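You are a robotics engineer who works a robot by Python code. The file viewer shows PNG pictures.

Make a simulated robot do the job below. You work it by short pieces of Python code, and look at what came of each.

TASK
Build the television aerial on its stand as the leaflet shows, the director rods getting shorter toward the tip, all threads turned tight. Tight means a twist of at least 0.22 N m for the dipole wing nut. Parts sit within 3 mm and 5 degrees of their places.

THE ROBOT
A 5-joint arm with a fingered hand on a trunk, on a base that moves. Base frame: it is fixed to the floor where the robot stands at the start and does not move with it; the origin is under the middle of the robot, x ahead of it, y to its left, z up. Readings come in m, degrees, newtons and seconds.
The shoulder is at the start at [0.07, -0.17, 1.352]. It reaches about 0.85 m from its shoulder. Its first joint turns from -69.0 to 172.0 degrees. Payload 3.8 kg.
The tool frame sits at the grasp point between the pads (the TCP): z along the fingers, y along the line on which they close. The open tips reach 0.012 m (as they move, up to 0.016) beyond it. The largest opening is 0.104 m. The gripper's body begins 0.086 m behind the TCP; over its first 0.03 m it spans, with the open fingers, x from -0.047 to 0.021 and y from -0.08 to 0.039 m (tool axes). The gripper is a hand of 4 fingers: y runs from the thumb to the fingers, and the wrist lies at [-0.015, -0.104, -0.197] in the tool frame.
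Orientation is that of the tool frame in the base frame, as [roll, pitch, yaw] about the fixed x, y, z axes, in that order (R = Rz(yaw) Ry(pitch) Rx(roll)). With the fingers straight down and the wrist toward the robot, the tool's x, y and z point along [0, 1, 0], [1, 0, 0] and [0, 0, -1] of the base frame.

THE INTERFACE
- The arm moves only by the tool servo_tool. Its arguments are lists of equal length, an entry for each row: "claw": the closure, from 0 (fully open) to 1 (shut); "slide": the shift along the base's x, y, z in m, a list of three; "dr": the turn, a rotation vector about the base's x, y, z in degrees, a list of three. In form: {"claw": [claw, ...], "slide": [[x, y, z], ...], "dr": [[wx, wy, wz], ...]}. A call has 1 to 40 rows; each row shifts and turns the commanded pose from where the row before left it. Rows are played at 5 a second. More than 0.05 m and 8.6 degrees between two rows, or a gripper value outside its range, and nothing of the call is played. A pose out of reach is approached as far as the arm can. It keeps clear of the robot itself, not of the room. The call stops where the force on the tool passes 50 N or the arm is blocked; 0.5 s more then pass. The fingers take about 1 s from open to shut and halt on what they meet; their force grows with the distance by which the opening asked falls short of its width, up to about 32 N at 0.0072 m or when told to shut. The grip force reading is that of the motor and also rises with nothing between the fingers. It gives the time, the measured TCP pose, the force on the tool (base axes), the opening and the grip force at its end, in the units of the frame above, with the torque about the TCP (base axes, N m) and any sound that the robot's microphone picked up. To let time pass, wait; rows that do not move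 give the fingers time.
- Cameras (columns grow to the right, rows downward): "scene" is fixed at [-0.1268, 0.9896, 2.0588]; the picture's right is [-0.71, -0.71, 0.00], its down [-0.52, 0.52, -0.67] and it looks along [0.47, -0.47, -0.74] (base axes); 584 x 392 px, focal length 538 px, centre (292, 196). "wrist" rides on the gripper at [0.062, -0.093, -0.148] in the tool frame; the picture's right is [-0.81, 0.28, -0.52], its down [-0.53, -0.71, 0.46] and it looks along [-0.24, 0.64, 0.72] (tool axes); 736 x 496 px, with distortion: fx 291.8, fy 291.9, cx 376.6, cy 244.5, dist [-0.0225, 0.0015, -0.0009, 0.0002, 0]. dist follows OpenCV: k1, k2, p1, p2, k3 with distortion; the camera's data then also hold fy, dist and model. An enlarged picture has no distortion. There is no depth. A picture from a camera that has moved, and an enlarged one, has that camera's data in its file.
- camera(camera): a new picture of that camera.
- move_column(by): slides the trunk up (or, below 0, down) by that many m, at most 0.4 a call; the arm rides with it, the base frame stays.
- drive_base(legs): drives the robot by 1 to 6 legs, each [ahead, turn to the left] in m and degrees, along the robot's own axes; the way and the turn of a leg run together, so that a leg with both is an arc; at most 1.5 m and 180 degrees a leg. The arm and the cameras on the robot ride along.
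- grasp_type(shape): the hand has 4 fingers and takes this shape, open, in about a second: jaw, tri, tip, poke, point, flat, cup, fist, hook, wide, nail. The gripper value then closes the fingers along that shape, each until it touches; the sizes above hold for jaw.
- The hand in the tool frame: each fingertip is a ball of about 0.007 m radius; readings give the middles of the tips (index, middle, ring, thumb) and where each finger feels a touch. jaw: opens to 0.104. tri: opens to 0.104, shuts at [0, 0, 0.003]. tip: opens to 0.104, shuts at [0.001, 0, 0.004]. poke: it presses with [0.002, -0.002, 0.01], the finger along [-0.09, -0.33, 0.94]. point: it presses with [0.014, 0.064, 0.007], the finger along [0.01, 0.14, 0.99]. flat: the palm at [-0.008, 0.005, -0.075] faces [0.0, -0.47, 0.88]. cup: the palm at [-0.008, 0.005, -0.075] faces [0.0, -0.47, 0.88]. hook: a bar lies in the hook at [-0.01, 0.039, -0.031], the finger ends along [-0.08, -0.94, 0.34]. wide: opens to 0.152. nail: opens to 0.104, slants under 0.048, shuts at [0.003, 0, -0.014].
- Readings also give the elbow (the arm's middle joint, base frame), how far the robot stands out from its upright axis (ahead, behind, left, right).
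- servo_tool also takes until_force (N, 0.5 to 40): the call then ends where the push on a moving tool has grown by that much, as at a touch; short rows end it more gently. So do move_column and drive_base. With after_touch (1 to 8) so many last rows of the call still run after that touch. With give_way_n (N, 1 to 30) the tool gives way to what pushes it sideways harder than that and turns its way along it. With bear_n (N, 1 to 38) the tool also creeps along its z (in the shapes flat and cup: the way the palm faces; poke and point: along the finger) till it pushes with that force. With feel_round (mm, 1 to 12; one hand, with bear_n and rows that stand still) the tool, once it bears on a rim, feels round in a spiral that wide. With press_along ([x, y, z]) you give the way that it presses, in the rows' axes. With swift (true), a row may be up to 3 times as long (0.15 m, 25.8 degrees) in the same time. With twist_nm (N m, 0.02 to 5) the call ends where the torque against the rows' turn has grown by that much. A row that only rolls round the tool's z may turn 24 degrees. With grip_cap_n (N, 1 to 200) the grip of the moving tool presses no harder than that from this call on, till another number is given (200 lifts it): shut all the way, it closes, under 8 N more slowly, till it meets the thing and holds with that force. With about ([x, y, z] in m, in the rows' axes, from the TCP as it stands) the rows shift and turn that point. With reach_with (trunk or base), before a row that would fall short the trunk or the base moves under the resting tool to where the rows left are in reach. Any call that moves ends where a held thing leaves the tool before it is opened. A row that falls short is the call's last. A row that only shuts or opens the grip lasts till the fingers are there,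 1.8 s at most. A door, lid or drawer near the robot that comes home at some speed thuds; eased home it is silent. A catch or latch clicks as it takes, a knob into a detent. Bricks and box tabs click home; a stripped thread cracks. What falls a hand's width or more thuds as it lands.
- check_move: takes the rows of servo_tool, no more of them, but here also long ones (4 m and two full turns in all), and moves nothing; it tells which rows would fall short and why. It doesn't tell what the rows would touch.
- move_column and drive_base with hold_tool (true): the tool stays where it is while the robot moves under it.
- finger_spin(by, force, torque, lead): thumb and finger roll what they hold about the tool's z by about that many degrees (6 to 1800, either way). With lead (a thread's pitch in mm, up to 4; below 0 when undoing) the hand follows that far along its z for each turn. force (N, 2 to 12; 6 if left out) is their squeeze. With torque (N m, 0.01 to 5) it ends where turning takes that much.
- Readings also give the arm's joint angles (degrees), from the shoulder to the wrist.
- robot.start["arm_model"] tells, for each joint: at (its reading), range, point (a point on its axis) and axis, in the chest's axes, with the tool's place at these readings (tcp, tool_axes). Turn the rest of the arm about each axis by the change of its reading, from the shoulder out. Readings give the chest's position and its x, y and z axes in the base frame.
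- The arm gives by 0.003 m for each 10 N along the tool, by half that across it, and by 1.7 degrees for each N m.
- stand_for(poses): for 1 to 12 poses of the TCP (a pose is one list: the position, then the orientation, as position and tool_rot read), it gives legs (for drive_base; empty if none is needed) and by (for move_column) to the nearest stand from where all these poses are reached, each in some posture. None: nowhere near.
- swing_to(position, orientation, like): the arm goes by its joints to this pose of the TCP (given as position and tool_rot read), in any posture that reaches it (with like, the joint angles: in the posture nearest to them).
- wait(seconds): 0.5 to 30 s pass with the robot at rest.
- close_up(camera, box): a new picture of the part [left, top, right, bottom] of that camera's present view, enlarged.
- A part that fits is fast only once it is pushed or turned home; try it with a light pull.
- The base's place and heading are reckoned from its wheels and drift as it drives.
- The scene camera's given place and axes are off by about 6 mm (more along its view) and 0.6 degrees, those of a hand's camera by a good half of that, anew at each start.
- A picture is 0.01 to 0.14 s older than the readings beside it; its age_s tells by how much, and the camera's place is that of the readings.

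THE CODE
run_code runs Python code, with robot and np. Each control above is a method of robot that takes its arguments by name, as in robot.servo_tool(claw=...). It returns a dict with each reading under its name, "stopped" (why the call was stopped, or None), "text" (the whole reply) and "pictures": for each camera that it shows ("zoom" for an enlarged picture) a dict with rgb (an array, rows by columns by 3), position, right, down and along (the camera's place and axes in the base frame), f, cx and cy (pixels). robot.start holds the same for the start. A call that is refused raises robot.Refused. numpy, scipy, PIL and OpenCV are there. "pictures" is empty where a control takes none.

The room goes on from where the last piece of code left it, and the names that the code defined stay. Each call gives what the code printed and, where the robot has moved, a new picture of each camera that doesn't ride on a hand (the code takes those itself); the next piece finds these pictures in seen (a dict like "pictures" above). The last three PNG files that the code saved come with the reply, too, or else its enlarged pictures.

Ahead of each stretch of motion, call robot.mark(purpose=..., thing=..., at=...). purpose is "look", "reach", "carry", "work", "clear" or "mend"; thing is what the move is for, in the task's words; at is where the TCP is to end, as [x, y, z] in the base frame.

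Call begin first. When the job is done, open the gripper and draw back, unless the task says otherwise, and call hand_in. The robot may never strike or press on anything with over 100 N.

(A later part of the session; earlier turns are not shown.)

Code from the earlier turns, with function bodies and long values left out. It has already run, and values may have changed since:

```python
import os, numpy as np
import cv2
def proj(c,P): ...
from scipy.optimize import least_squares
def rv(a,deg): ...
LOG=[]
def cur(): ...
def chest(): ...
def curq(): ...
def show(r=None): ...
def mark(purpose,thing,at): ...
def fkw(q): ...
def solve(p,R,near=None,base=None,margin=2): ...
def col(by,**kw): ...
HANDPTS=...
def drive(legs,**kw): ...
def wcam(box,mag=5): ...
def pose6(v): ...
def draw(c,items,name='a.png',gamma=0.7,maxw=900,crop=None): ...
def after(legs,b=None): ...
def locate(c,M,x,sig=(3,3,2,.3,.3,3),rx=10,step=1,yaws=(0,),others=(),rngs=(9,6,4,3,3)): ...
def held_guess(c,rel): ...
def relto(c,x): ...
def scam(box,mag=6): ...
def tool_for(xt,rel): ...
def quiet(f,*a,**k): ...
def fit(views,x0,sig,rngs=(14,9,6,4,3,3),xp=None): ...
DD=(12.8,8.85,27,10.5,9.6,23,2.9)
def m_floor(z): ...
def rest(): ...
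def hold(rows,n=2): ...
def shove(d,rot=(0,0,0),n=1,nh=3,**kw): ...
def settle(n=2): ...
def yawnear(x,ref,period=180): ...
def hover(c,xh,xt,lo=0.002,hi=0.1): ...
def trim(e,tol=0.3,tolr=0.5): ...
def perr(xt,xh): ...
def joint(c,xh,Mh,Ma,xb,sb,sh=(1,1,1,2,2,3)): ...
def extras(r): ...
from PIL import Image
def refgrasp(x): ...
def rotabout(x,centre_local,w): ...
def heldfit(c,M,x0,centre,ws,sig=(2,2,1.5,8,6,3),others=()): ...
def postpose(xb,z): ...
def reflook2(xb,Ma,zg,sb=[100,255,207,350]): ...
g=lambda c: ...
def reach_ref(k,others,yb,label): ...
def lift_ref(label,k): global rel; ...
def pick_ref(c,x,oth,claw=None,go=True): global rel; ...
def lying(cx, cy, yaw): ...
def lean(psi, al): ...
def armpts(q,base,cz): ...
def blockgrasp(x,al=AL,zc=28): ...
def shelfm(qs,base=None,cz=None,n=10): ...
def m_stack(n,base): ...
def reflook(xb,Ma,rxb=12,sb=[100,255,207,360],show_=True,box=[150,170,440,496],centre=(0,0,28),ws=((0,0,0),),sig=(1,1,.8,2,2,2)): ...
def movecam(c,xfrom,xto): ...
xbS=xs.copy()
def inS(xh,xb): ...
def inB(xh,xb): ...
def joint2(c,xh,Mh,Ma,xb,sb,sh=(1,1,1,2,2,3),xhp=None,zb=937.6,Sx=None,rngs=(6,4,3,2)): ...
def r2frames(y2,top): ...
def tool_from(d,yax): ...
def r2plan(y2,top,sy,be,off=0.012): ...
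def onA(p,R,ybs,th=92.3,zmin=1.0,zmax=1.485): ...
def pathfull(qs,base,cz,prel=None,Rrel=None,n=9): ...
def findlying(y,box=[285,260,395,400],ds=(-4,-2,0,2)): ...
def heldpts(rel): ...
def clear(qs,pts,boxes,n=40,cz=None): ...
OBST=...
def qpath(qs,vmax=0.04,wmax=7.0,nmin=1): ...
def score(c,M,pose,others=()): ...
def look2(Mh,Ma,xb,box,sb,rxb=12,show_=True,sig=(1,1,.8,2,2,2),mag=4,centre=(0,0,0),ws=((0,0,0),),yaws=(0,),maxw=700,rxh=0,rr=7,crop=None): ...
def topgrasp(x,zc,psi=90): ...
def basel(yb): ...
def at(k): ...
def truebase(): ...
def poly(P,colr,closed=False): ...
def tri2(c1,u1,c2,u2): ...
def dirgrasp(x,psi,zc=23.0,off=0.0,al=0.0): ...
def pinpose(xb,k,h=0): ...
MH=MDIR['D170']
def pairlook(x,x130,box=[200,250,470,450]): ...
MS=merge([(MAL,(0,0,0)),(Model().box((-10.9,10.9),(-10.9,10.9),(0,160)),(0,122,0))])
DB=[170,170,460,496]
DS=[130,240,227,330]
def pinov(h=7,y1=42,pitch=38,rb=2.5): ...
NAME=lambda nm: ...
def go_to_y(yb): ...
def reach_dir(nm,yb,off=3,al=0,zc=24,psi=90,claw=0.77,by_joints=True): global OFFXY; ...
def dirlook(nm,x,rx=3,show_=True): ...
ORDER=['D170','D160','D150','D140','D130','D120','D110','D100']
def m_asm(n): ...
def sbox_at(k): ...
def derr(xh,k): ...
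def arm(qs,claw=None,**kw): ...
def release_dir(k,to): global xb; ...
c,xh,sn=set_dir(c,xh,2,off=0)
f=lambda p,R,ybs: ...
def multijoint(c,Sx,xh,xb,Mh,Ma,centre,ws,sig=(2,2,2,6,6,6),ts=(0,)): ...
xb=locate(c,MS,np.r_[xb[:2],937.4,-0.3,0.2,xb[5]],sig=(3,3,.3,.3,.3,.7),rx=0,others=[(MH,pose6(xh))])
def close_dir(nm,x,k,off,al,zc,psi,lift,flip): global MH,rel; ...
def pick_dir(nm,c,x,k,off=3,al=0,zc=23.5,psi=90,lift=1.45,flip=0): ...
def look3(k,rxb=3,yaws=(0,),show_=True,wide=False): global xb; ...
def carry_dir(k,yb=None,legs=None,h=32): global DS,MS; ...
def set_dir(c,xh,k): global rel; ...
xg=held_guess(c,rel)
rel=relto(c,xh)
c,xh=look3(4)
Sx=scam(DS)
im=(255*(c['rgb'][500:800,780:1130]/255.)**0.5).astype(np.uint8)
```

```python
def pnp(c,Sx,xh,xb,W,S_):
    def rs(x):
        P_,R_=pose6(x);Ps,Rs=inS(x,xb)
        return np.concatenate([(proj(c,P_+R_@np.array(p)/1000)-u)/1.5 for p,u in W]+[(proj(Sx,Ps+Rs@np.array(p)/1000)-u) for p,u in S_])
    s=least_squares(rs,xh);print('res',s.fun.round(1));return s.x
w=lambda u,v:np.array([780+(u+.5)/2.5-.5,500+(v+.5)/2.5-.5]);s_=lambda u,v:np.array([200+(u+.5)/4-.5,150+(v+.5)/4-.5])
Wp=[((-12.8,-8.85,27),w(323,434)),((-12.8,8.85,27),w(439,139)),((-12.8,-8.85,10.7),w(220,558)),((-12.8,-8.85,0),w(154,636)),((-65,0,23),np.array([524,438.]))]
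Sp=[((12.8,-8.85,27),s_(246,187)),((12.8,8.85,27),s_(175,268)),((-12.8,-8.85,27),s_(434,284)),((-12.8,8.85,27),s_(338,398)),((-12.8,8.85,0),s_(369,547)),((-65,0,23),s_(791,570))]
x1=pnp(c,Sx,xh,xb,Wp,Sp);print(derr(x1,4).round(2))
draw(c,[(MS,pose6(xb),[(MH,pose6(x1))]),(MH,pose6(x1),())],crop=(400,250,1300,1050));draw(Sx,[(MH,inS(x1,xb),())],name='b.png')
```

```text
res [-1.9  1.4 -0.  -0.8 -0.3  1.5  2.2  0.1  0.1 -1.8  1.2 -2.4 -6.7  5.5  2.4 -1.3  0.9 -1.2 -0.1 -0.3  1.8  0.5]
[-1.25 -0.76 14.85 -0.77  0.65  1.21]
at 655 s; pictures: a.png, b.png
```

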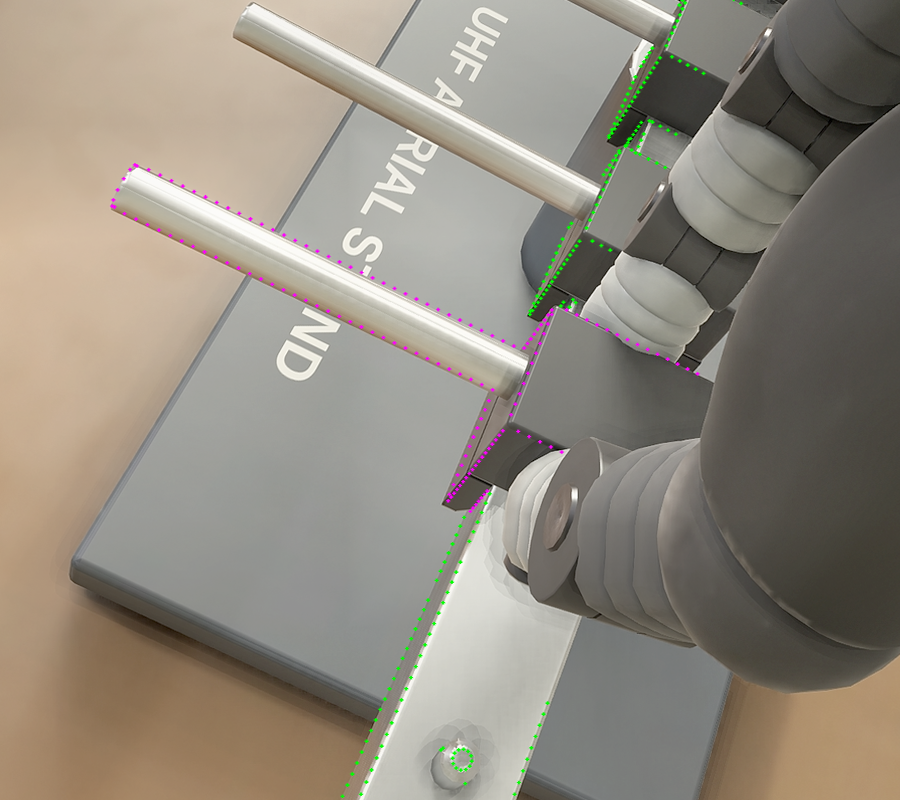

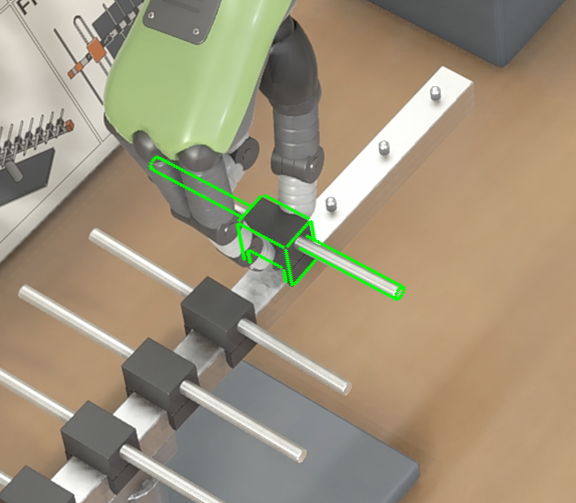

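```python
x1=pnp(c,Sx,xh,xb,Wp,[Sp[i] for i in(0,2,3,4,5)]);print(derr(x1,4).round(2))
x2,sd,info=fit(lambda x:[(c,MH,pose6(x),[(MS,pose6(xb))]),(Sx,MH,inS(x,xb),[(MS,pose6(xbS))])],x1,(1,1,1,2,2,2),rngs=(4,3,2));print(derr(x2,4).round(2),info,score(c,MH,pose6(x2),[(MS,pose6(xb))]),score(Sx,MH,inS(x2,xb),[(MS,pose6(xbS))]))
draw(c,[(MS,pose6(xb),[(MH,pose6(x2))]),(MH,pose6(x2),())],crop=(400,250,1300,1050),maxw=700)
```

```text
res [-0.1  0.6 -0.  -1.  -0.1  1.3  1.4  0.3  0.4 -1.  -0.4 -0.1  1.1 -0.   0.2  0.7  0.6  1.3  1.8 -0.2]
[-1.3  -0.34 14.03 -1.66  1.5   1.92]
[-1.51 -0.45 13.89 -1.99  1.15  1.31] n 389 inl 0.87 med 0.56px 78.79514506381193 127.67650240060799
at 655 s; pictures: a.png
```

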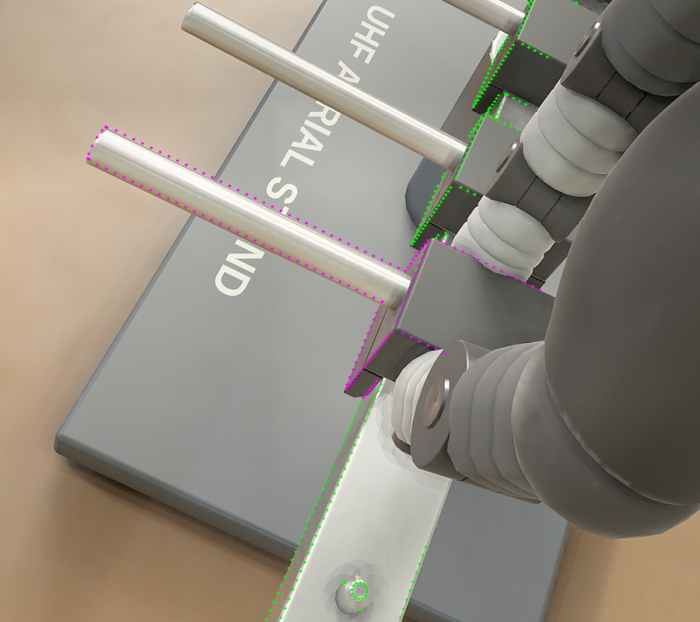

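```python
xh=0.5*(x1+x2);rel=relto(c,xh);e=derr(xh,4)
shove(rv([0,0,1],xb[5])@np.array([-e[0],-e[1]+0.0,0])+np.array([-0.2,-0.3,0]),rot=(1.0,-0.7,-1.5),nh=2)
c,xh=look3(4,show_=False);e=derr(xh,4)
assert max(abs(e[0]),abs(e[1]))<1.05 and np.abs(e[3:]).max()<2.8
mark('work',NAME('D130'),tool_for(pinpose(xb,4),rel)[0]);z0=cur()[0][2]
r=col(-(e[2]+5.5)/1000,until_force=8);show();extras(r);print('went',round(z0-cur()[0][2],4))
c,xh=look3(4)
```

```text
xb [625.2 620.3 937.8   0.    0.6   3.7] vs guess [ 0.3  0.8 -0.6  1.2 -1.  -0.3] scores 84 134 err [-0.46  0.19 13.1  -0.35  1.52  0.02]
t657.5 tcp [0.6387 0.4266 0.9512] psi 94.06 z-axis [-0.2111 -0.035  -0.9768] q [-54.7  85.5  81.7  19.5  90.9] base [ 0.129  0.097 91.5  ] chestz 1.4106 F [ 0.1 -1.7  4.5] gap 0.0125 grip 9.8 model err [-0.2  0.2  0.1] STOP: the force on the tool changed by as much as was asked; the commanded pose is now the measured one
['ft_torque: [0.01, -0.02, 0.01]', 'touch: [[0.0011, 0.0077, 0.0037], -, -, [-0.0003, -0.0102, 0.003]]', 'heard: snap']
went 0.0169
xb [625.  619.3 937.8  -0.7   0.7   3.6] vs guess [ 1.1 -1.   1.9 -0.2 -2.7 -0.6] scores 79 153 err [ 0.19  0.23 -1.85 -1.04 -0.19 -0.14]
at 658 s; pictures: scene, a.png, b.png
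```

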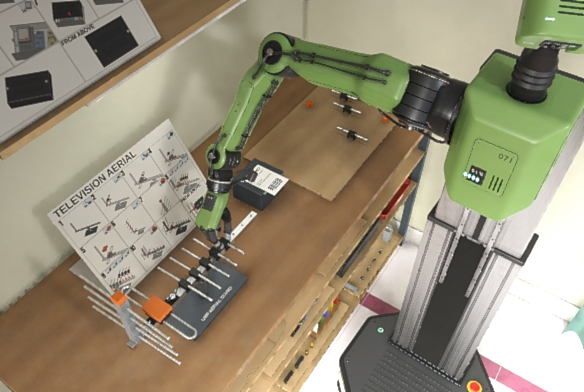

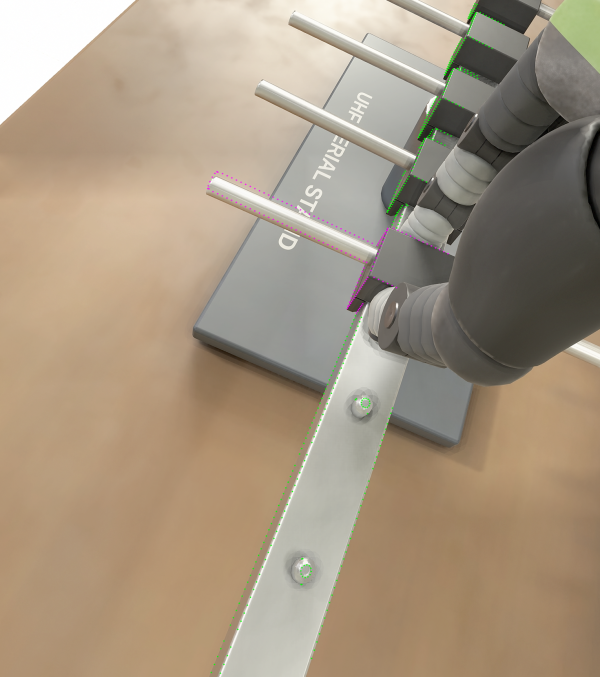

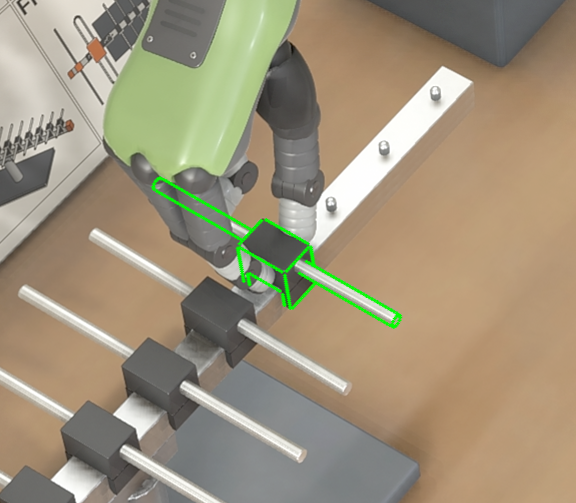

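```python
release_dir(4,1.47);print(truebase())
OFFXY=np.array([-3.,5.])
for k,nm in((5,'D120'),(6,'D110'),(7,'D100')):
    for al in(-15,0,12,25):
        pp,Rp=dirgrasp(at(nm),90,23.5,2,al);pt,Rt=dirgrasp(pinpose(xb,k),90,23.5,2,al);pt[2]+=0.0976
        f=lambda p,R,ybs:[(yb,round(float(z),2),q.round(0).astype(int).tolist()) for yb in ybs for z,q,E in solve(p,R,base=basel(yb),near=curq(),margin=3)[:1] if q[0]<60]
        ybs=(-0.12,-0.16) if k==5 else (-0.22,-0.25,-0.28)
        print(nm,al,f(pp,Rp,ybs),'|',f(pt,Rt,ybs))
```

```text
['mean force: [-0.11, -1.68, 1.93]', 'ft_torque: [0.03, 0.0, 0.02]', 'touch: [[-0.0008, 0.0281, -0.0029], -, -, -]', "joints allow a turn about the tool's z of: [0.0, 0.0]"]
[ 0.1432  0.0924 88.9442]
D120 -15 [] | [(-0.12, 1.32, [-58, 119, 91, -14, 109]), (-0.16, 1.3, [-60, 127, 85, -9, 117])]
D120 0 [(-0.12, 1.45, [-55, 39, 33, 59, 37]), (-0.16, 1.46, [-55, 41, 41, 51, 39])] | [(-0.12, 1.29, [-52, 114, 83, 8, 113]), (-0.16, 1.25, [-52, 121, 77, 14, 120])]
D120 12 [(-0.16, 1.4, [-63, 48, 45, 60, 52])] | [(-0.12, 1.25, [-48, 112, 75, 27, 118]), (-0.16, 1.19, [-47, 119, 69, 33, 125])]
D120 25 [] | [(-0.12, 1.18, [-42, 111, 65, 47, 127]), (-0.16, 1.03, [-36, 123, 51, 64, 140])]
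D110 -15 [(-0.25, 1.44, [-41, 41, 12, 64, 27]), (-0.28, 1.46, [-41, 42, 19, 57, 28])] | [(-0.22, 1.29, [-61, 130, 81, -5, 120]), (-0.25, 1.27, [-62, 134, 75, 0, 124])]
D110 0 [(-0.22, 1.36, [-56, 49, 18, 76, 44]), (-0.25, 1.38, [-56, 50, 25, 69, 45]), (-0.28, 1.39, [-56, 51, 31, 63, 47])] | [(-0.22, 1.23, [-52, 125, 73, 18, 123]), (-0.25, 1.18, [-52, 130, 67, 25, 128]), (-0.28, 1.12, [-52, 135, 57, 35, 133])]
D110 12 [(-0.22, 1.28, [-62, 54, 16, 90, 57]), (-0.25, 1.31, [-62, 56, 23, 83, 58]), (-0.28, 1.33, [-62, 57, 29, 77, 59])] | [(-0.22, 1.15, [-45, 123, 64, 39, 130])]
D110 25 [] | []
D100 -15 [] | [(-0.22, 1.31, [-59, 124, 87, -10, 114]), (-0.25, 1.29, [-60, 129, 82, -6, 119]), (-0.28, 1.27, [-62, 133, 77, -1, 123])]
D100 0 [] | [(-0.22, 1.27, [-52, 118, 79, 12, 117]), (-0.25, 1.23, [-52, 123, 75, 17, 122]), (-0.28, 1.19, [-52, 128, 68, 23, 127])]
D100 12 [] | [(-0.22, 1.22, [-47, 116, 71, 31, 122]), (-0.25, 1.16, [-46, 122, 65, 37, 128]), (-0.28, 1.07, [-44, 129, 54, 50, 135])]
D100 25 [] | [(-0.22, 1.11, [-40, 117, 59, 54, 133])]
at 660 s; pictures: scene
```

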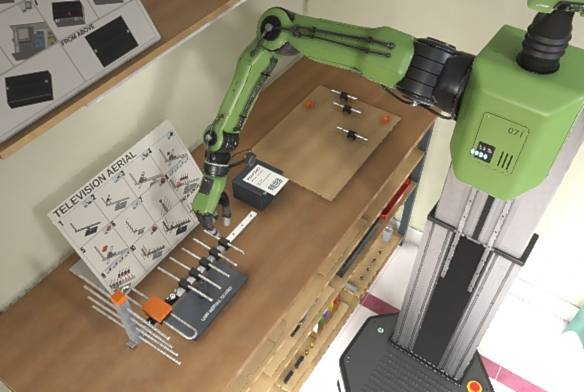

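```python
for al in(6,8):
    pp,Rp=dirgrasp(at('D120'),90,23.5,2,al);pt,Rt=dirgrasp(pinpose(xb,5),90,23.5,2,al);pt[2]+=0.0976;print(al,f(pp,Rp,(-0.2,-0.21)),f(pt,Rt,(-0.2,-0.21)))
col(1.484-chest()[0][2])
c,x=reach_dir('D120',-0.205,off=2,al=8,zc=23.5)
```

```text
6 [(-0.2, 1.44, [-59, 47, 50, 49, 48]), (-0.21, 1.44, [-59, 47, 52, 47, 49])] [(-0.2, 1.16, [-48, 127, 65, 33, 129]), (-0.21, 1.14, [-48, 129, 62, 36, 131])]
8 [(-0.2, 1.43, [-60, 48, 50, 50, 50]), (-0.21, 1.43, [-60, 48, 52, 49, 51])] [(-0.2, 1.14, [-47, 127, 63, 37, 131]), (-0.21, 1.12, [-47, 129, 59, 40, 133])]
pick 1.429 [-60.  49.  52.  49.  51.]
t667.0 tcp [ 0.6657 -0.2139  0.913 ] psi 94.19 z-axis [-0.1441 -0.0088 -0.9895] q [-60.2  48.8  51.5  49.5  51.1] base [ 0.138 -0.208 91.   ] chestz 1.4847 F [-0.1  0.8 -0.1] gap 0.0227 grip 0.1 model err [-0.7 -1.4  0. ] STOP: None
fit [ 661.95 -215.33  829.49   -0.05    0.06    3.47] sd [0.09 0.15 0.29 0.19 0.18 0.25] n 175 inl 0.83 med 0.48px
off map [-0.8 -0.3 -0.6]
at 667 s; pictures: scene, a.png
```

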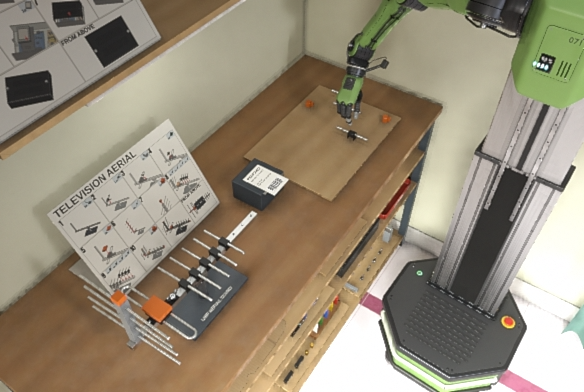

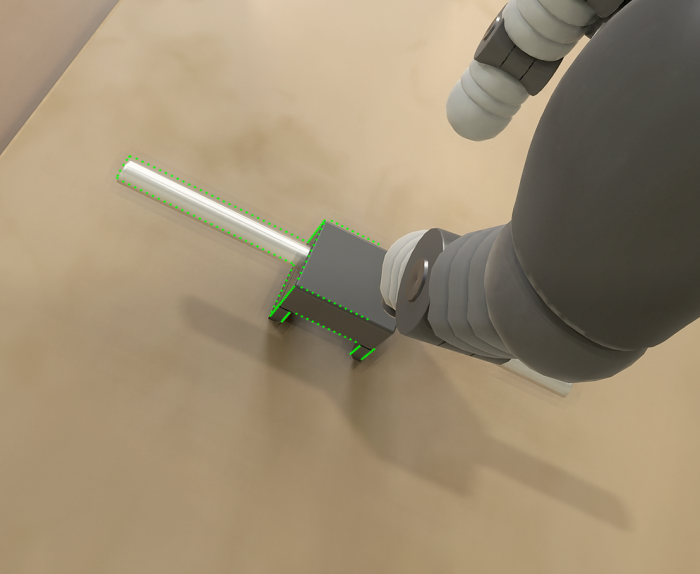

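```python
import inspect
print(x, cur(), curq(), chest())
```

```text
[ 661.9538 -215.3299  829.4865   -0.0465    0.0602    3.4726] (array([ 0.6657, -0.2139,  0.913 ]), array([[-0.9869, -0.073 , -0.1441],
       [-0.0725,  0.9973, -0.0088],
       [ 0.1444,  0.0017, -0.9895]])) [-60.2  48.8  51.5  49.5  51.1] (array([ 0.1378, -0.2087,  1.4847]), array([[-0.0249, -0.9997,  0.0003],
       [ 0.9997, -0.0249, -0.0001],
       [ 0.0001,  0.0003,  1.    ]]))
at 667 s; pictures: none, as the robot has not moved
```

```python
c,xh=pick_dir('D120',c,x,5,off=2,al=8,lift=1.484)
```

```text
goto d [ -2.1  -2.4 -56.6] rot [-0.07 -0.31 -0.72] dz -4.2 pre 0.0 resid 0.00 q [-60.  48.  51.  49.  51.] every row is in reach
to go [ 0.1 -0.8 14.9] clearance [4.4 4. ]
fit [ 662.37 -216.97  829.51    0.01    0.08    3.64] sd [0.1  0.33 0.48 0.2  0.17 0.22] n 170 inl 0.76 med 0.65px
left [ 0.4 -1.2 -1. ]
['mean force: [0.05, -0.23, 0.16]', 'ft_torque: [0.04, 0.0, 0.0]', 'touch: [[0.0009, 0.0083, 0.0039], -, -, [-0.0004, -0.01, 0.0038]]', "joints allow a turn about the tool's z of: [0.0, 0.0]"]
t672.9 tcp [ 0.6641 -0.2148  0.9088] psi 93.74 z-axis [-0.1403 -0.0143 -0.99  ] q [-60.2  48.4  51.9  48.5  51. ] base [ 0.138 -0.208 91.   ] chestz 1.4835 F [ 0.3 -0.4  0.7] gap 0.0156 grip 10.2 model err [ 0.3 -1.1 -0.1] STOP: None
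held [ 662.57 -214.61  882.01   -0.11    0.49    5.05] [0.11 0.43 0.49 0.81 0.29 0.27] n 144 inl 0.87 med 0.26px
guess [ 662.4 -214.7  882.4    0.1   -0.     3.6]
at 673 s; pictures: scene, c.png
```

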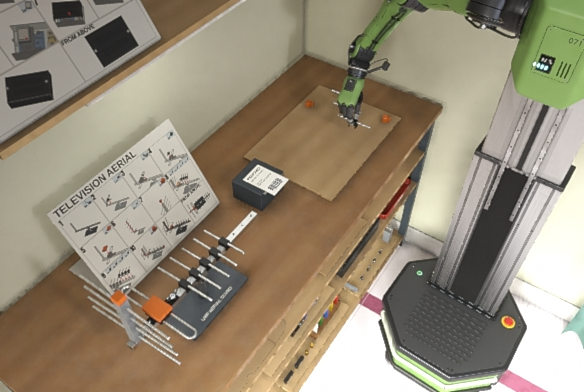

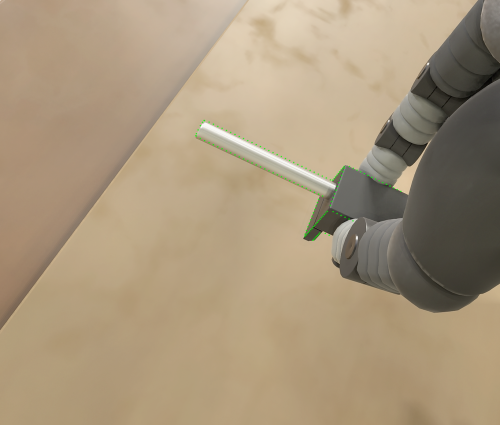

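```python
c,xh=carry_dir(5)
```

```text
place 1.162 [-48. 129.  61.  37. 133.]
clearance 0.025 0.057
t681.6 tcp [0.6414 0.389  0.9875] psi 92.23 z-axis [-0.1303 -0.0085 -0.9914] q [-47.8 128.6  61.5  36.9 132.9] base [ 0.138 -0.208 91.   ] chestz 1.1662 F [ 0.4 -0.1  0.5] gap 0.0148 grip 9.7 model err [-0.6 -1.5 -1.4] STOP: None
xb [624.4 627.4 938.3  -0.    0.4   3.7] vs guess [ 0.6  0.1 -0.5  0.8 -1.9 -3.9] scores 88 134 err [ 1.   -8.19 32.66  0.86 -2.45 -4.  ]
at 682 s; pictures: scene, a.png, b.png
```

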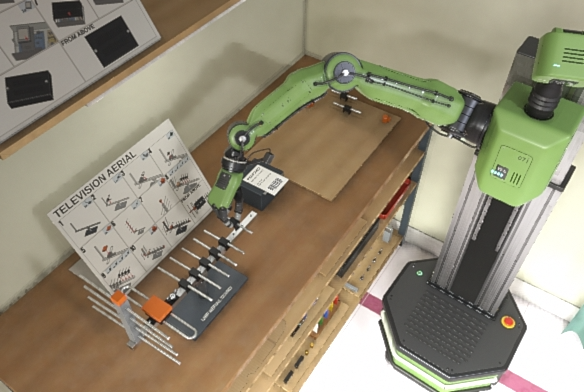

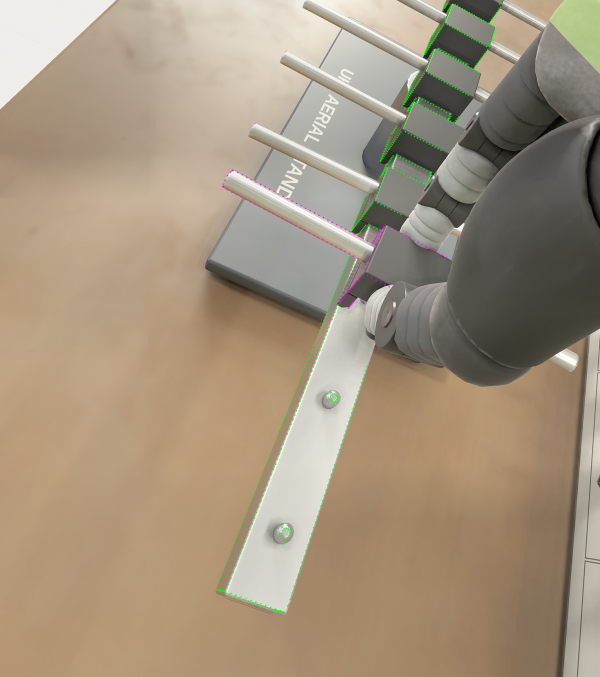

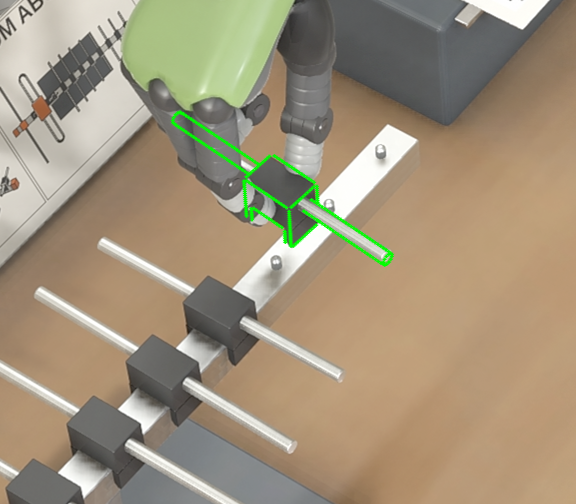

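```python
c2=wcam([230,200,520,380],5)
draw(c2,[(MH,pose6(xh),())],maxw=1100,name='a.png')
```

```text
at 682 s; pictures: a.png
```

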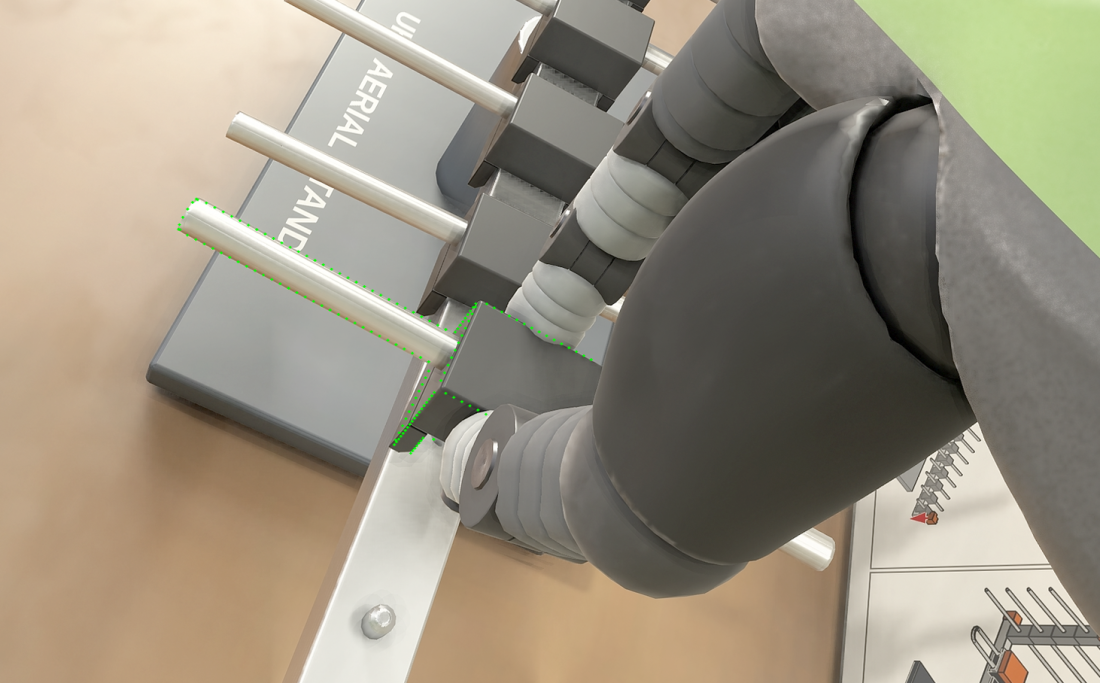

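```python
print(c2['rgb'].shape, xh, held_guess(c,rel))
```

```text
(908, 1462, 3) [641.6457 387.9136 960.3378   0.817   -2.0034  -0.2738] [641.0076 387.8473 960.8878   0.0633  -0.1403   3.6318]
at 682 s; pictures: none, as the robot has not moved
```

```python
im=Image.fromarray((255*(c2['rgb']/255.)**0.7).astype(np.uint8))
def tile(im,boxes,s=3):
    W=sum((b[2]-b[0])*s for b in boxes);H=max((b[3]-b[1])*s for b in boxes);o=Image.new('RGB',(W,H));x0=0
    for b in boxes:
        o.paste(im.crop(b).resize(((b[2]-b[0])*s,(b[3]-b[1])*s),Image.BICUBIC),(x0,0));x0+=(b[2]-b[0])*s
    return o
tile(im,[(220,240,320,340),(500,380,700,620),(1040,680,1140,780)]).save('a.png')
P_,R_=pose6(xh)
for p in [(-60,0,23),(60,0,23),(-12.5,10,28),(-12.5,-10,28),(-12.5,-10,0),(-12.5,10,0),(-9.5,-10,0)]:
    print(p,proj(c2,P_+R_@np.array(p)/1000).round(1))
```

```text
(-60, 0, 23) [249.5 284.4]
(60, 0, 23) [1106.4  735.5]
(-12.5, 10, 28) [643.8 388.1]
(-12.5, -10, 28) [581.5 522.3]
(-12.5, -10, 0) [519.  603.1]
(-12.5, 10, 0) [578.7 477.9]
(-9.5, -10, 0) [539.5 613.6]
at 682 s; pictures: a.png
```

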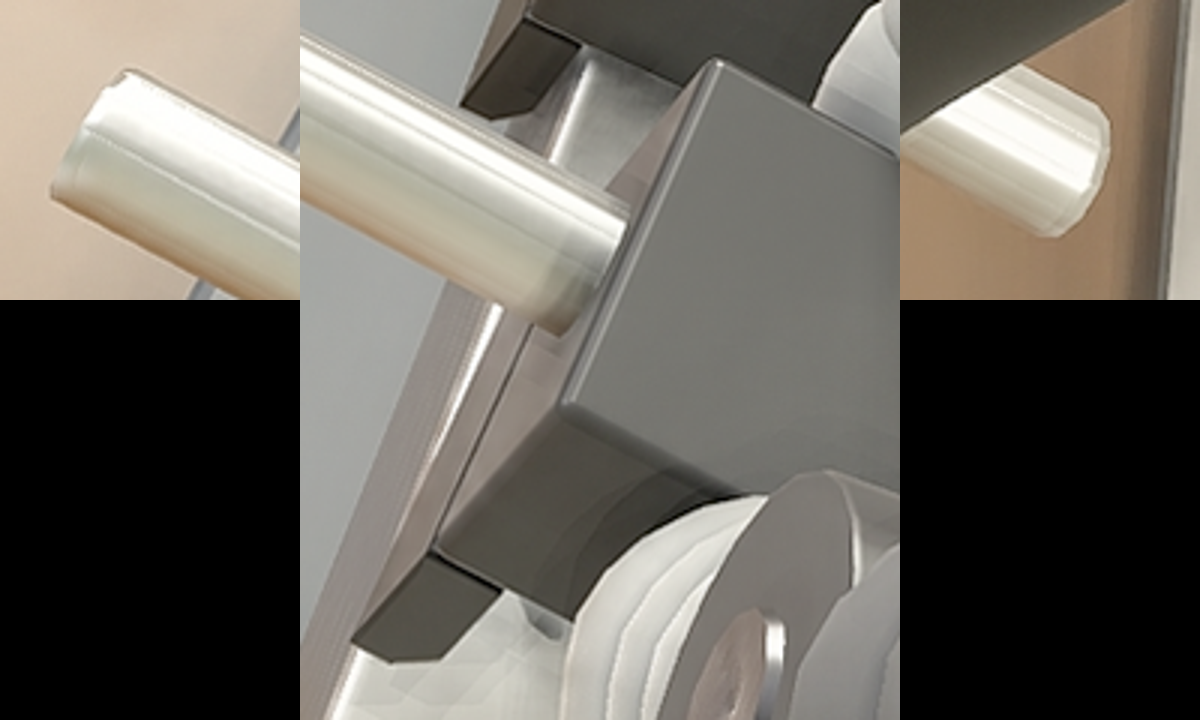

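```python
c,xh,sn=set_dir(c,xh,5);print(sn)
```

```text
no exact solution
goto d [ -1.3   8.5 -19.1] rot [-0.82  2.    3.98] dz 0.0 pre 0.0 resid 6.06 q [-50. 132.  59.  39. 131.] every row is in reach
xb [624.  628.3 938.1  -0.4   0.5   3.6] vs guess [0.2 0.6 0.1 1.  0.4 2.1] scores 92 138 err [ 1.79  1.25 12.75  0.41 -6.08  1.65]
xb [624.  628.3 938.1  -0.4   0.5   3.6] vs guess [0.2 0.6 0.1 1.  0.4 2. ] scores 89 140 err [ 1.79  1.26 12.77  0.45 -6.09  1.64]
Traceback (most recent call last):
  File "code268", line 1, in <module>
    c,xh,sn=set_dir(c,xh,5);print(sn)
            ~~~~~~~^^^^^^^^
  File "code254", line 30, in set_dir
    if not(max(abs(e[0]),abs(e[1]))<1.05 and np.abs(e[3:]).max()<2.8): look3(k);raise Exception('not aligned')
                                                                                ^^^^^^^^^^^^^^^^^^^^^^^^^^^^^^
Exception: not aligned
at 684 s; pictures: scene, a.png, b.png
```

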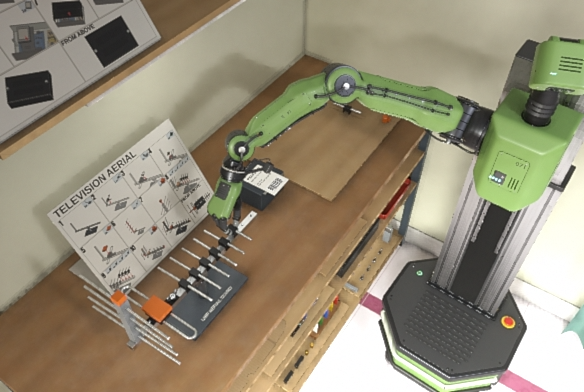

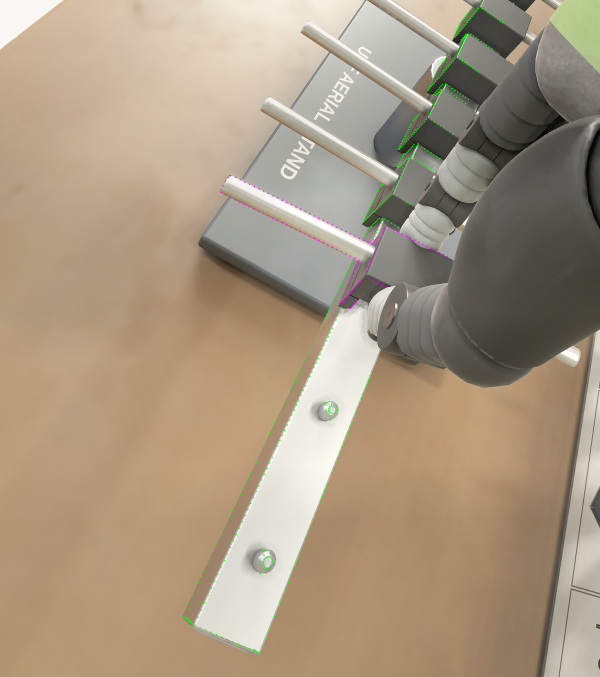

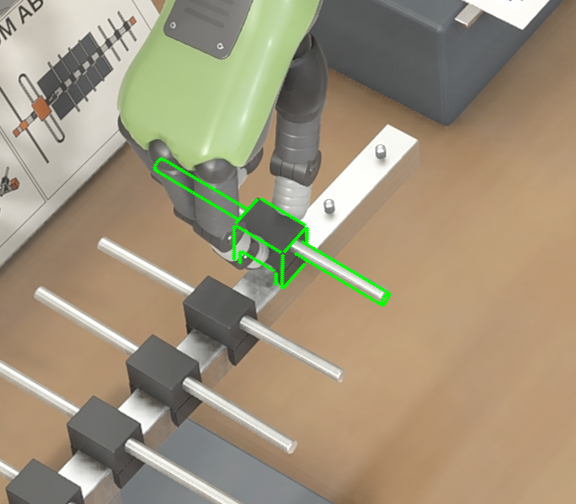

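```python
rel=relto(c,xh);pt,Rt=tool_for(pinpose(xb,5,13.5),rel);print(pt,Rt.round(3),cur(),curq())
for d in (-0.04,-0.02,0,0.02,0.04,0.06,0.08,0.1):
    s=solve(pt,Rt,near=curq(),base=after([(d,0)]),margin=2)
    print(d,[(round(z,3),q.round(0)) for z,q,E in s][:2])
for t in (-6,-3,3,6):
    s=solve(pt,Rt,near=curq(),base=after([(0,t)]),margin=2)
    print('turn',t,[(round(z,3),q.round(0)) for z,q,E in s][:2])
```

```text
[0.6415 0.3984 0.9697] [[-0.981 -0.106 -0.165]
 [-0.102  0.994 -0.032]
 [ 0.167 -0.015 -0.986]] (array([0.6408, 0.398 , 0.9674]), array([[-0.9936, -0.0947, -0.0608],
       [-0.0922,  0.9948, -0.0424],
       [ 0.0645, -0.0366, -0.9972]])) [-50.6 131.9  58.3  38.8 131. ]
-0.04 []
-0.02 []
0 []
0.02 [(np.float64(1.121), array([-46., 128.,  58.,  46., 131.])), (np.float64(0.934), array([-42., 138.,  30.,  76., 141.]))]
0.04 [(np.float64(1.176), array([-47., 124.,  64.,  38., 127.])), (np.float64(0.888), array([-42., 139.,  21.,  85., 142.]))]
0.06 [(np.float64(1.215), array([-48., 120.,  69.,  33., 123.])), (np.float64(0.857), array([-42., 139.,  14.,  92., 143.]))]
0.08 [(np.float64(1.246), array([-49., 117.,  72.,  29., 119.])), (np.float64(0.835), array([-42., 140.,   8.,  98., 143.]))]
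0.1 [(np.float64(1.274), array([-49., 113.,  75.,  26., 116.]))]
turn -6 []
turn -3 []
turn 3 [(np.float64(1.119), array([-47., 127.,  52.,  48., 132.])), (np.float64(0.956), array([-45., 135.,  27.,  75., 140.]))]
turn 6 [(np.float64(1.172), array([-49., 121.,  55.,  43., 128.])), (np.float64(0.932), array([-47., 133.,  16.,  83., 140.]))]
at 684 s; pictures: none, as the robot has not moved
```

```python
mark('carry',NAME('D120'),tool_for(pinpose(xb,5),rel)[0])
col(0.015);r=drive([(0.042,0)],hold_tool=True);show();print(r['text'][:600])
c,xh=look3(5,rxb=14,yaws=(-1,0,1),wide=True)
```

```text
['cut short: leg 1']
t685.8 tcp [0.6406 0.3984 0.9832] psi 95.53 z-axis [-0.0627 -0.041  -0.9972] q [-50.3 131.8  58.3  39.  130.8] base [ 0.138 -0.204 91.4  ] chestz 1.1601 F [0.5 0.4 0.5] gap 0.0153 grip 9.9 model err [0.3 0.3 0. ] STOP: None
clock: 685.8
position: [0.5555, 0.5104, 0.9832]
tool_rot: [-178.0, -3.8, -163.9]
contact_force: [0.4, 0.5, 0.5]
ft_torque: [0.04, -0.01, -0.03]
finger_gap: 0.0153
gripper_force: 9.9
shape: tip
fingertips: [[0.0008, 0.0126, 0.0026], [-0.0081, -0.0021, -0.0591], [-0.0251, -0.0036, -0.0663], [0.001, -0.0155, 0.0022]]
touch: [[0.0016, 0.0074, 0.0034], -, -, [0.001, -0.0096, 0.0031]]
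joint angles: [-50.3, 131.8, 0.0, 58.3, 0.0, 39.0, 130.8]
elbow: [0.5304, 0.1685, 1.283]
trunk travel left (down, up): [-0.613, 0.327]
robot x, y, heading: [0.1731, -0.1752, 102.1]
stands out: [0.638, 0.272, 0.309, 0.6
xb [624.7 626.6 937.9  -0.2   0.5   3.7] vs guess [ 0.4  0.7 -0.1  1.   0.2  1.9] scores 96 138 err [ 1.73  2.63 28.02  0.16 -6.04  1.64]
at 686 s; pictures: scene, a.png, b.png
```

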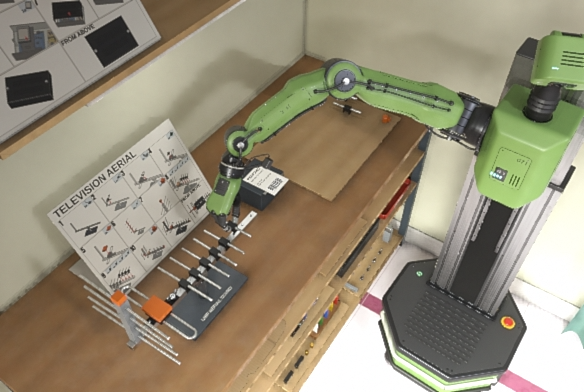

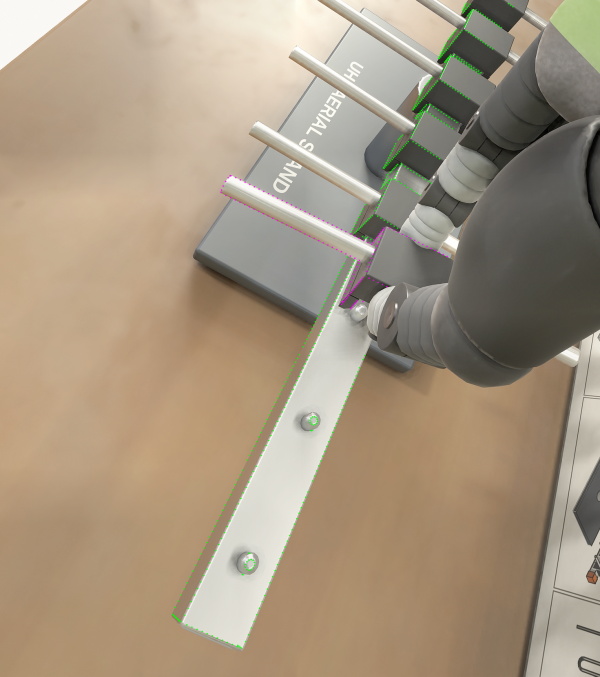

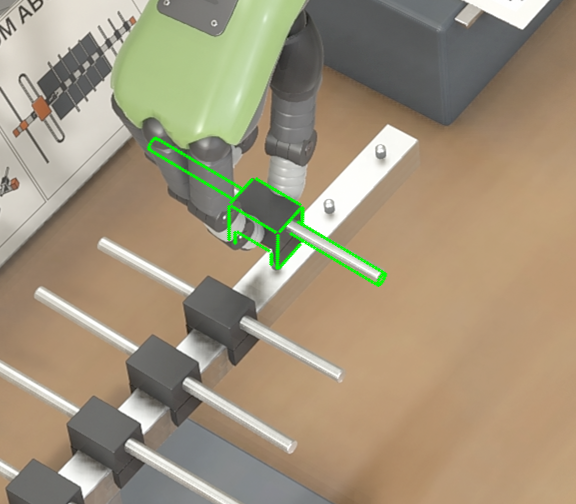

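```python
rel=relto(c,xh)
for d in (0.022,0.026,0.03,0.034):
    pt,Rt=tool_for(pinpose(xb,5,26),rel);z,q,E=solve(pt,Rt,near=curq(),base=after([(d,0)]),margin=3)[0];print(d,round(z,3),q.round(1),fkw(q)[0].round(4))
d=0.028;z,q,E=solve(pt,Rt,near=curq(),base=after([(d,0)]),margin=3)[0]
assert abs(z-chest()[0][2])<0.008
arm([q]);drive([(d+0.008,0)]);settle(2);show()
c,xh=look3(5,rxb=18,yaws=(-1,0,1),wide=True)
```

```text
0.022 1.167 [-48.  127.3  60.7  40.8 131.4] [0.6425 0.3747 0.9742]
0.026 1.177 [-48.2 126.5  62.   39.5 130.6] [0.6426 0.3707 0.9644]
0.03 1.186 [-48.4 125.8  63.1  38.2 129.8] [0.6427 0.3667 0.9553]
0.034 1.195 [-48.5 125.   64.2  37.  129.1] [0.6428 0.3627 0.9467]
Traceback (most recent call last):
  File "code271", line 5, in <module>
    assert abs(z-chest()[0][2])<0.008
           ^^^^^^^^^^^^^^^^^^^^^^^^^^
AssertionError
at 686 s; pictures: none, as the robot has not moved
```

```python
col(z-chest()[0][2]);arm([q]);drive([(d+0.008,0)]);settle(2);show()
c,xh=look3(5,rxb=18,yaws=(-1,0,1),wide=True)
```

```text
t689.5 tcp [0.6428 0.4041 0.9814] psi 94.24 z-axis [-0.1603 -0.0477 -0.9859] q [-48.3 126.2  62.4  38.9 130.2] base [ 0.134 -0.168 91.4  ] chestz 1.1810 F [-1.   1.1  0. ] gap 0.0153 grip 10.2 model err [-0.8  0.5 -0.2] STOP: None
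xb [624.8 626.9 937.7   0.    0.5   3.6] vs guess [-0.5  0.1 -0.1  0.3  1.3  0.2] scores 81 132 err [ 1.92  8.28 26.31  0.24  0.89  0.14]
at 690 s; pictures: scene, a.png, b.png
```

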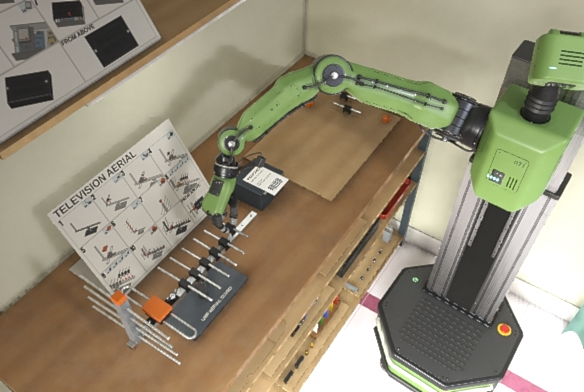

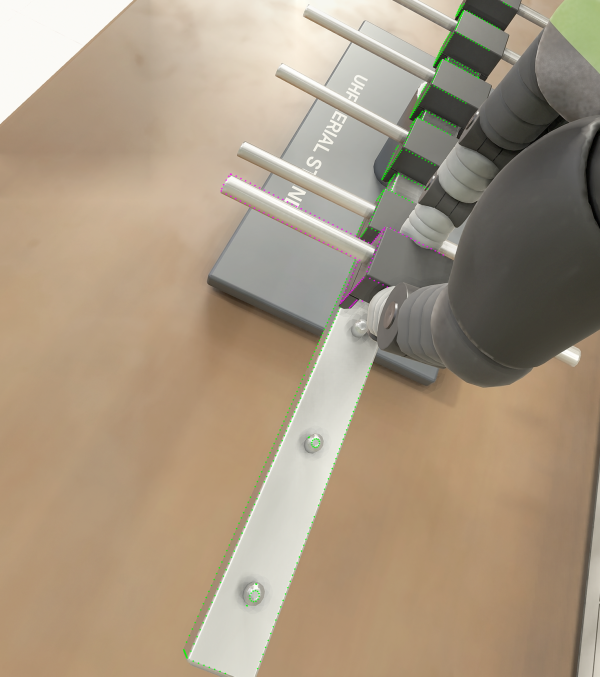

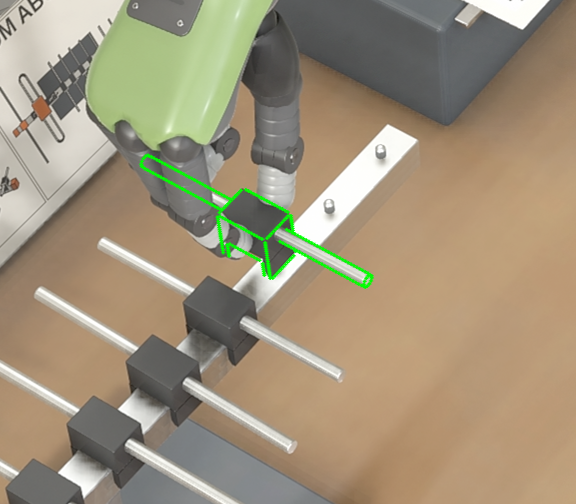

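```python
c,xh,sn=set_dir(c,xh,5);print(sn)
```

```text
goto d [ -2.   -8.4 -12.5] rot [-0.22 -1.31 -0.14] dz -31.0 pre 20.4 resid 0.01 q [-50. 125.  66.  34. 128.] every row is in reach
xb [624.5 628.  937.7  -0.    0.5   3.7] vs guess [ 0.3  0.  -0.  -0.1 -0.9  0. ] scores 79 144 err [ 0.04  0.49 14.39 -0.04 -1.42 -0.02]
t694.2 tcp [0.6412 0.3965 0.9518] psi 93.92 z-axis [-0.1363 -0.0488 -0.9895] q [-49.7 125.   65.9  33.7 128.2] base [ 0.134 -0.168 91.4  ] chestz 1.1802 F [ 0.1 -1.   4.9] gap 0.0151 grip 9.9 model err [-0.4  0.2  0.2] STOP: None
['ft_torque: [0.03, 0.02, -0.04]', 'touch: [[0.0012, 0.0081, 0.0042], -, -, [0.0011, -0.0097, 0.0034]]', 'heard: snap']
went 0.0181
xb [624.7 626.1 937.6   0.1   0.5   3.8] vs guess [-0.8 -0.4  0.7 -1.4  1.2 -1.4] scores 84 164 err [ 0.04  0.52 -0.81 -1.41 -0.32 -1.45]
True
at 694 s; pictures: scene, a.png, b.png
```

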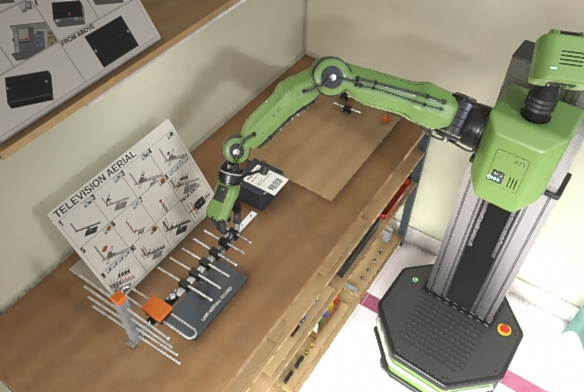

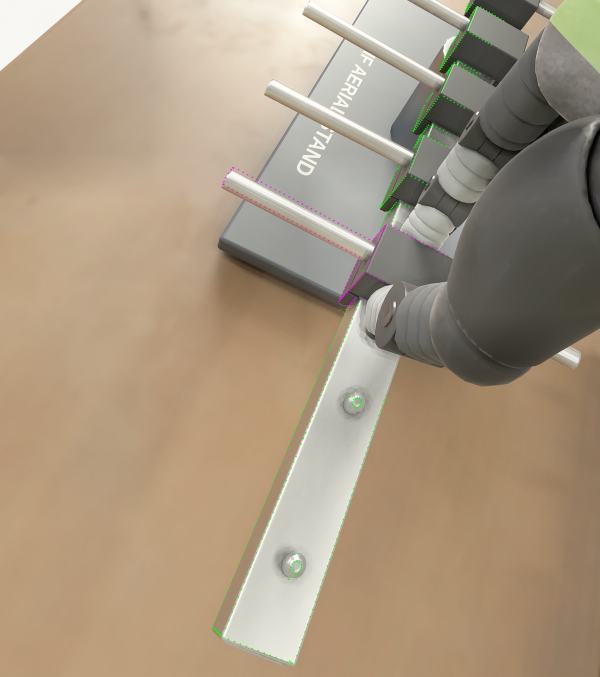

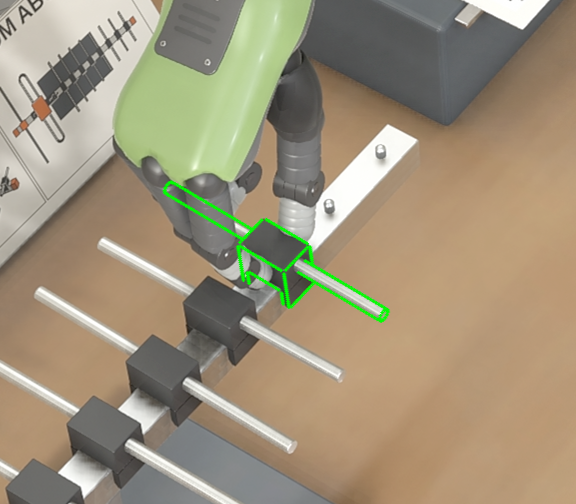

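```python
print(at('D110'),at('D100'),truebase(),OFFXY)
for d in (0,-0.02,-0.04,-0.06,-0.08):
  b=after([(d,0)])
  for al in (0,4,8):
    pp,Rp=dirgrasp(at('D110'),90,23.5,2,al);s=solve(pp,Rp,near=curq(),base=b,margin=3)
    out=[]
    for dy in(-4,0,4):
        xx=pinpose(xb,6,13.5).copy();xx[5]+=dy;pq,Rq=dirgrasp(xx,90,23.5,2,al);s2=solve(pq,Rq,near=curq(),base=b,margin=3);out.append(round(s2[0][0],3) if s2 else None)
    print(d,al,[(round(z,3),q.round(0)) for z,q,E in s][:1],out)
```

```text
[ 751.5173 -310.4307  829.5       0.        0.        6.8375] [ 802.7276 -365.827   829.5       0.        0.        8.1375] [ 0.1339 -0.1776 88.5838] [-3.808   4.7308]
0 0 [(np.float64(1.307), array([-56.,  49.,   5.,  89.,  44.]))] [np.float64(1.182), np.float64(1.173), np.float64(1.164)]
0 4 [] [np.float64(1.169), np.float64(1.159), np.float64(1.149)]
0 8 [] [np.float64(1.154), np.float64(1.143), np.float64(1.131)]
-0.02 0 [(np.float64(1.332), array([-56.,  49.,  12.,  82.,  44.]))] [np.float64(1.162), np.float64(1.151), np.float64(1.14)]
-0.02 4 [(np.float64(1.307), array([-59.,  51.,  12.,  87.,  49.]))] [np.float64(1.146), np.float64(1.134), np.float64(1.121)]
-0.02 8 [(np.float64(1.279), array([-61.,  53.,  10.,  92.,  53.]))] [np.float64(1.128), np.float64(1.114), np.float64(1.098)]
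-0.04 0 [(np.float64(1.351), array([-56.,  49.,  17.,  77.,  45.]))] [np.float64(1.141), np.float64(1.127), np.float64(1.113)]
-0.04 4 [(np.float64(1.328), array([-59.,  51.,  17.,  81.,  49.]))] [np.float64(1.121), np.float64(1.106), np.float64(1.089)]
-0.04 8 [(np.float64(1.302), array([-61.,  53.,  16.,  86.,  53.]))] [np.float64(1.098), np.float64(1.08), np.float64(1.059)]
-0.06 0 [(np.float64(1.365), array([-56.,  50.,  22.,  72.,  45.]))] [np.float64(1.117), np.float64(1.1), np.float64(1.081)]
-0.06 4 [(np.float64(1.343), array([-58.,  52.,  22.,  76.,  50.]))] [np.float64(1.091), np.float64(1.072), np.float64(1.049)]
-0.06 8 [(np.float64(1.318), array([-60.,  54.,  21.,  81.,  54.]))] [np.float64(1.062), np.float64(1.036), np.float64(1.003)]
-0.08 0 [(np.float64(1.376), array([-56.,  51.,  26.,  68.,  46.]))] [np.float64(1.089), np.float64(1.067), np.float64(1.042)]
-0.08 4 [(np.float64(1.355), array([-58.,  53.,  26.,  72.,  50.]))] [np.float64(1.056), np.float64(1.028), np.float64(0.991)]
-0.08 8 [(np.float64(1.332), array([-60.,  55.,  25.,  77.,  55.]))] [np.float64(1.014), np.float64(0.967), None]
at 694 s; pictures: none, as the robot has not moved
```

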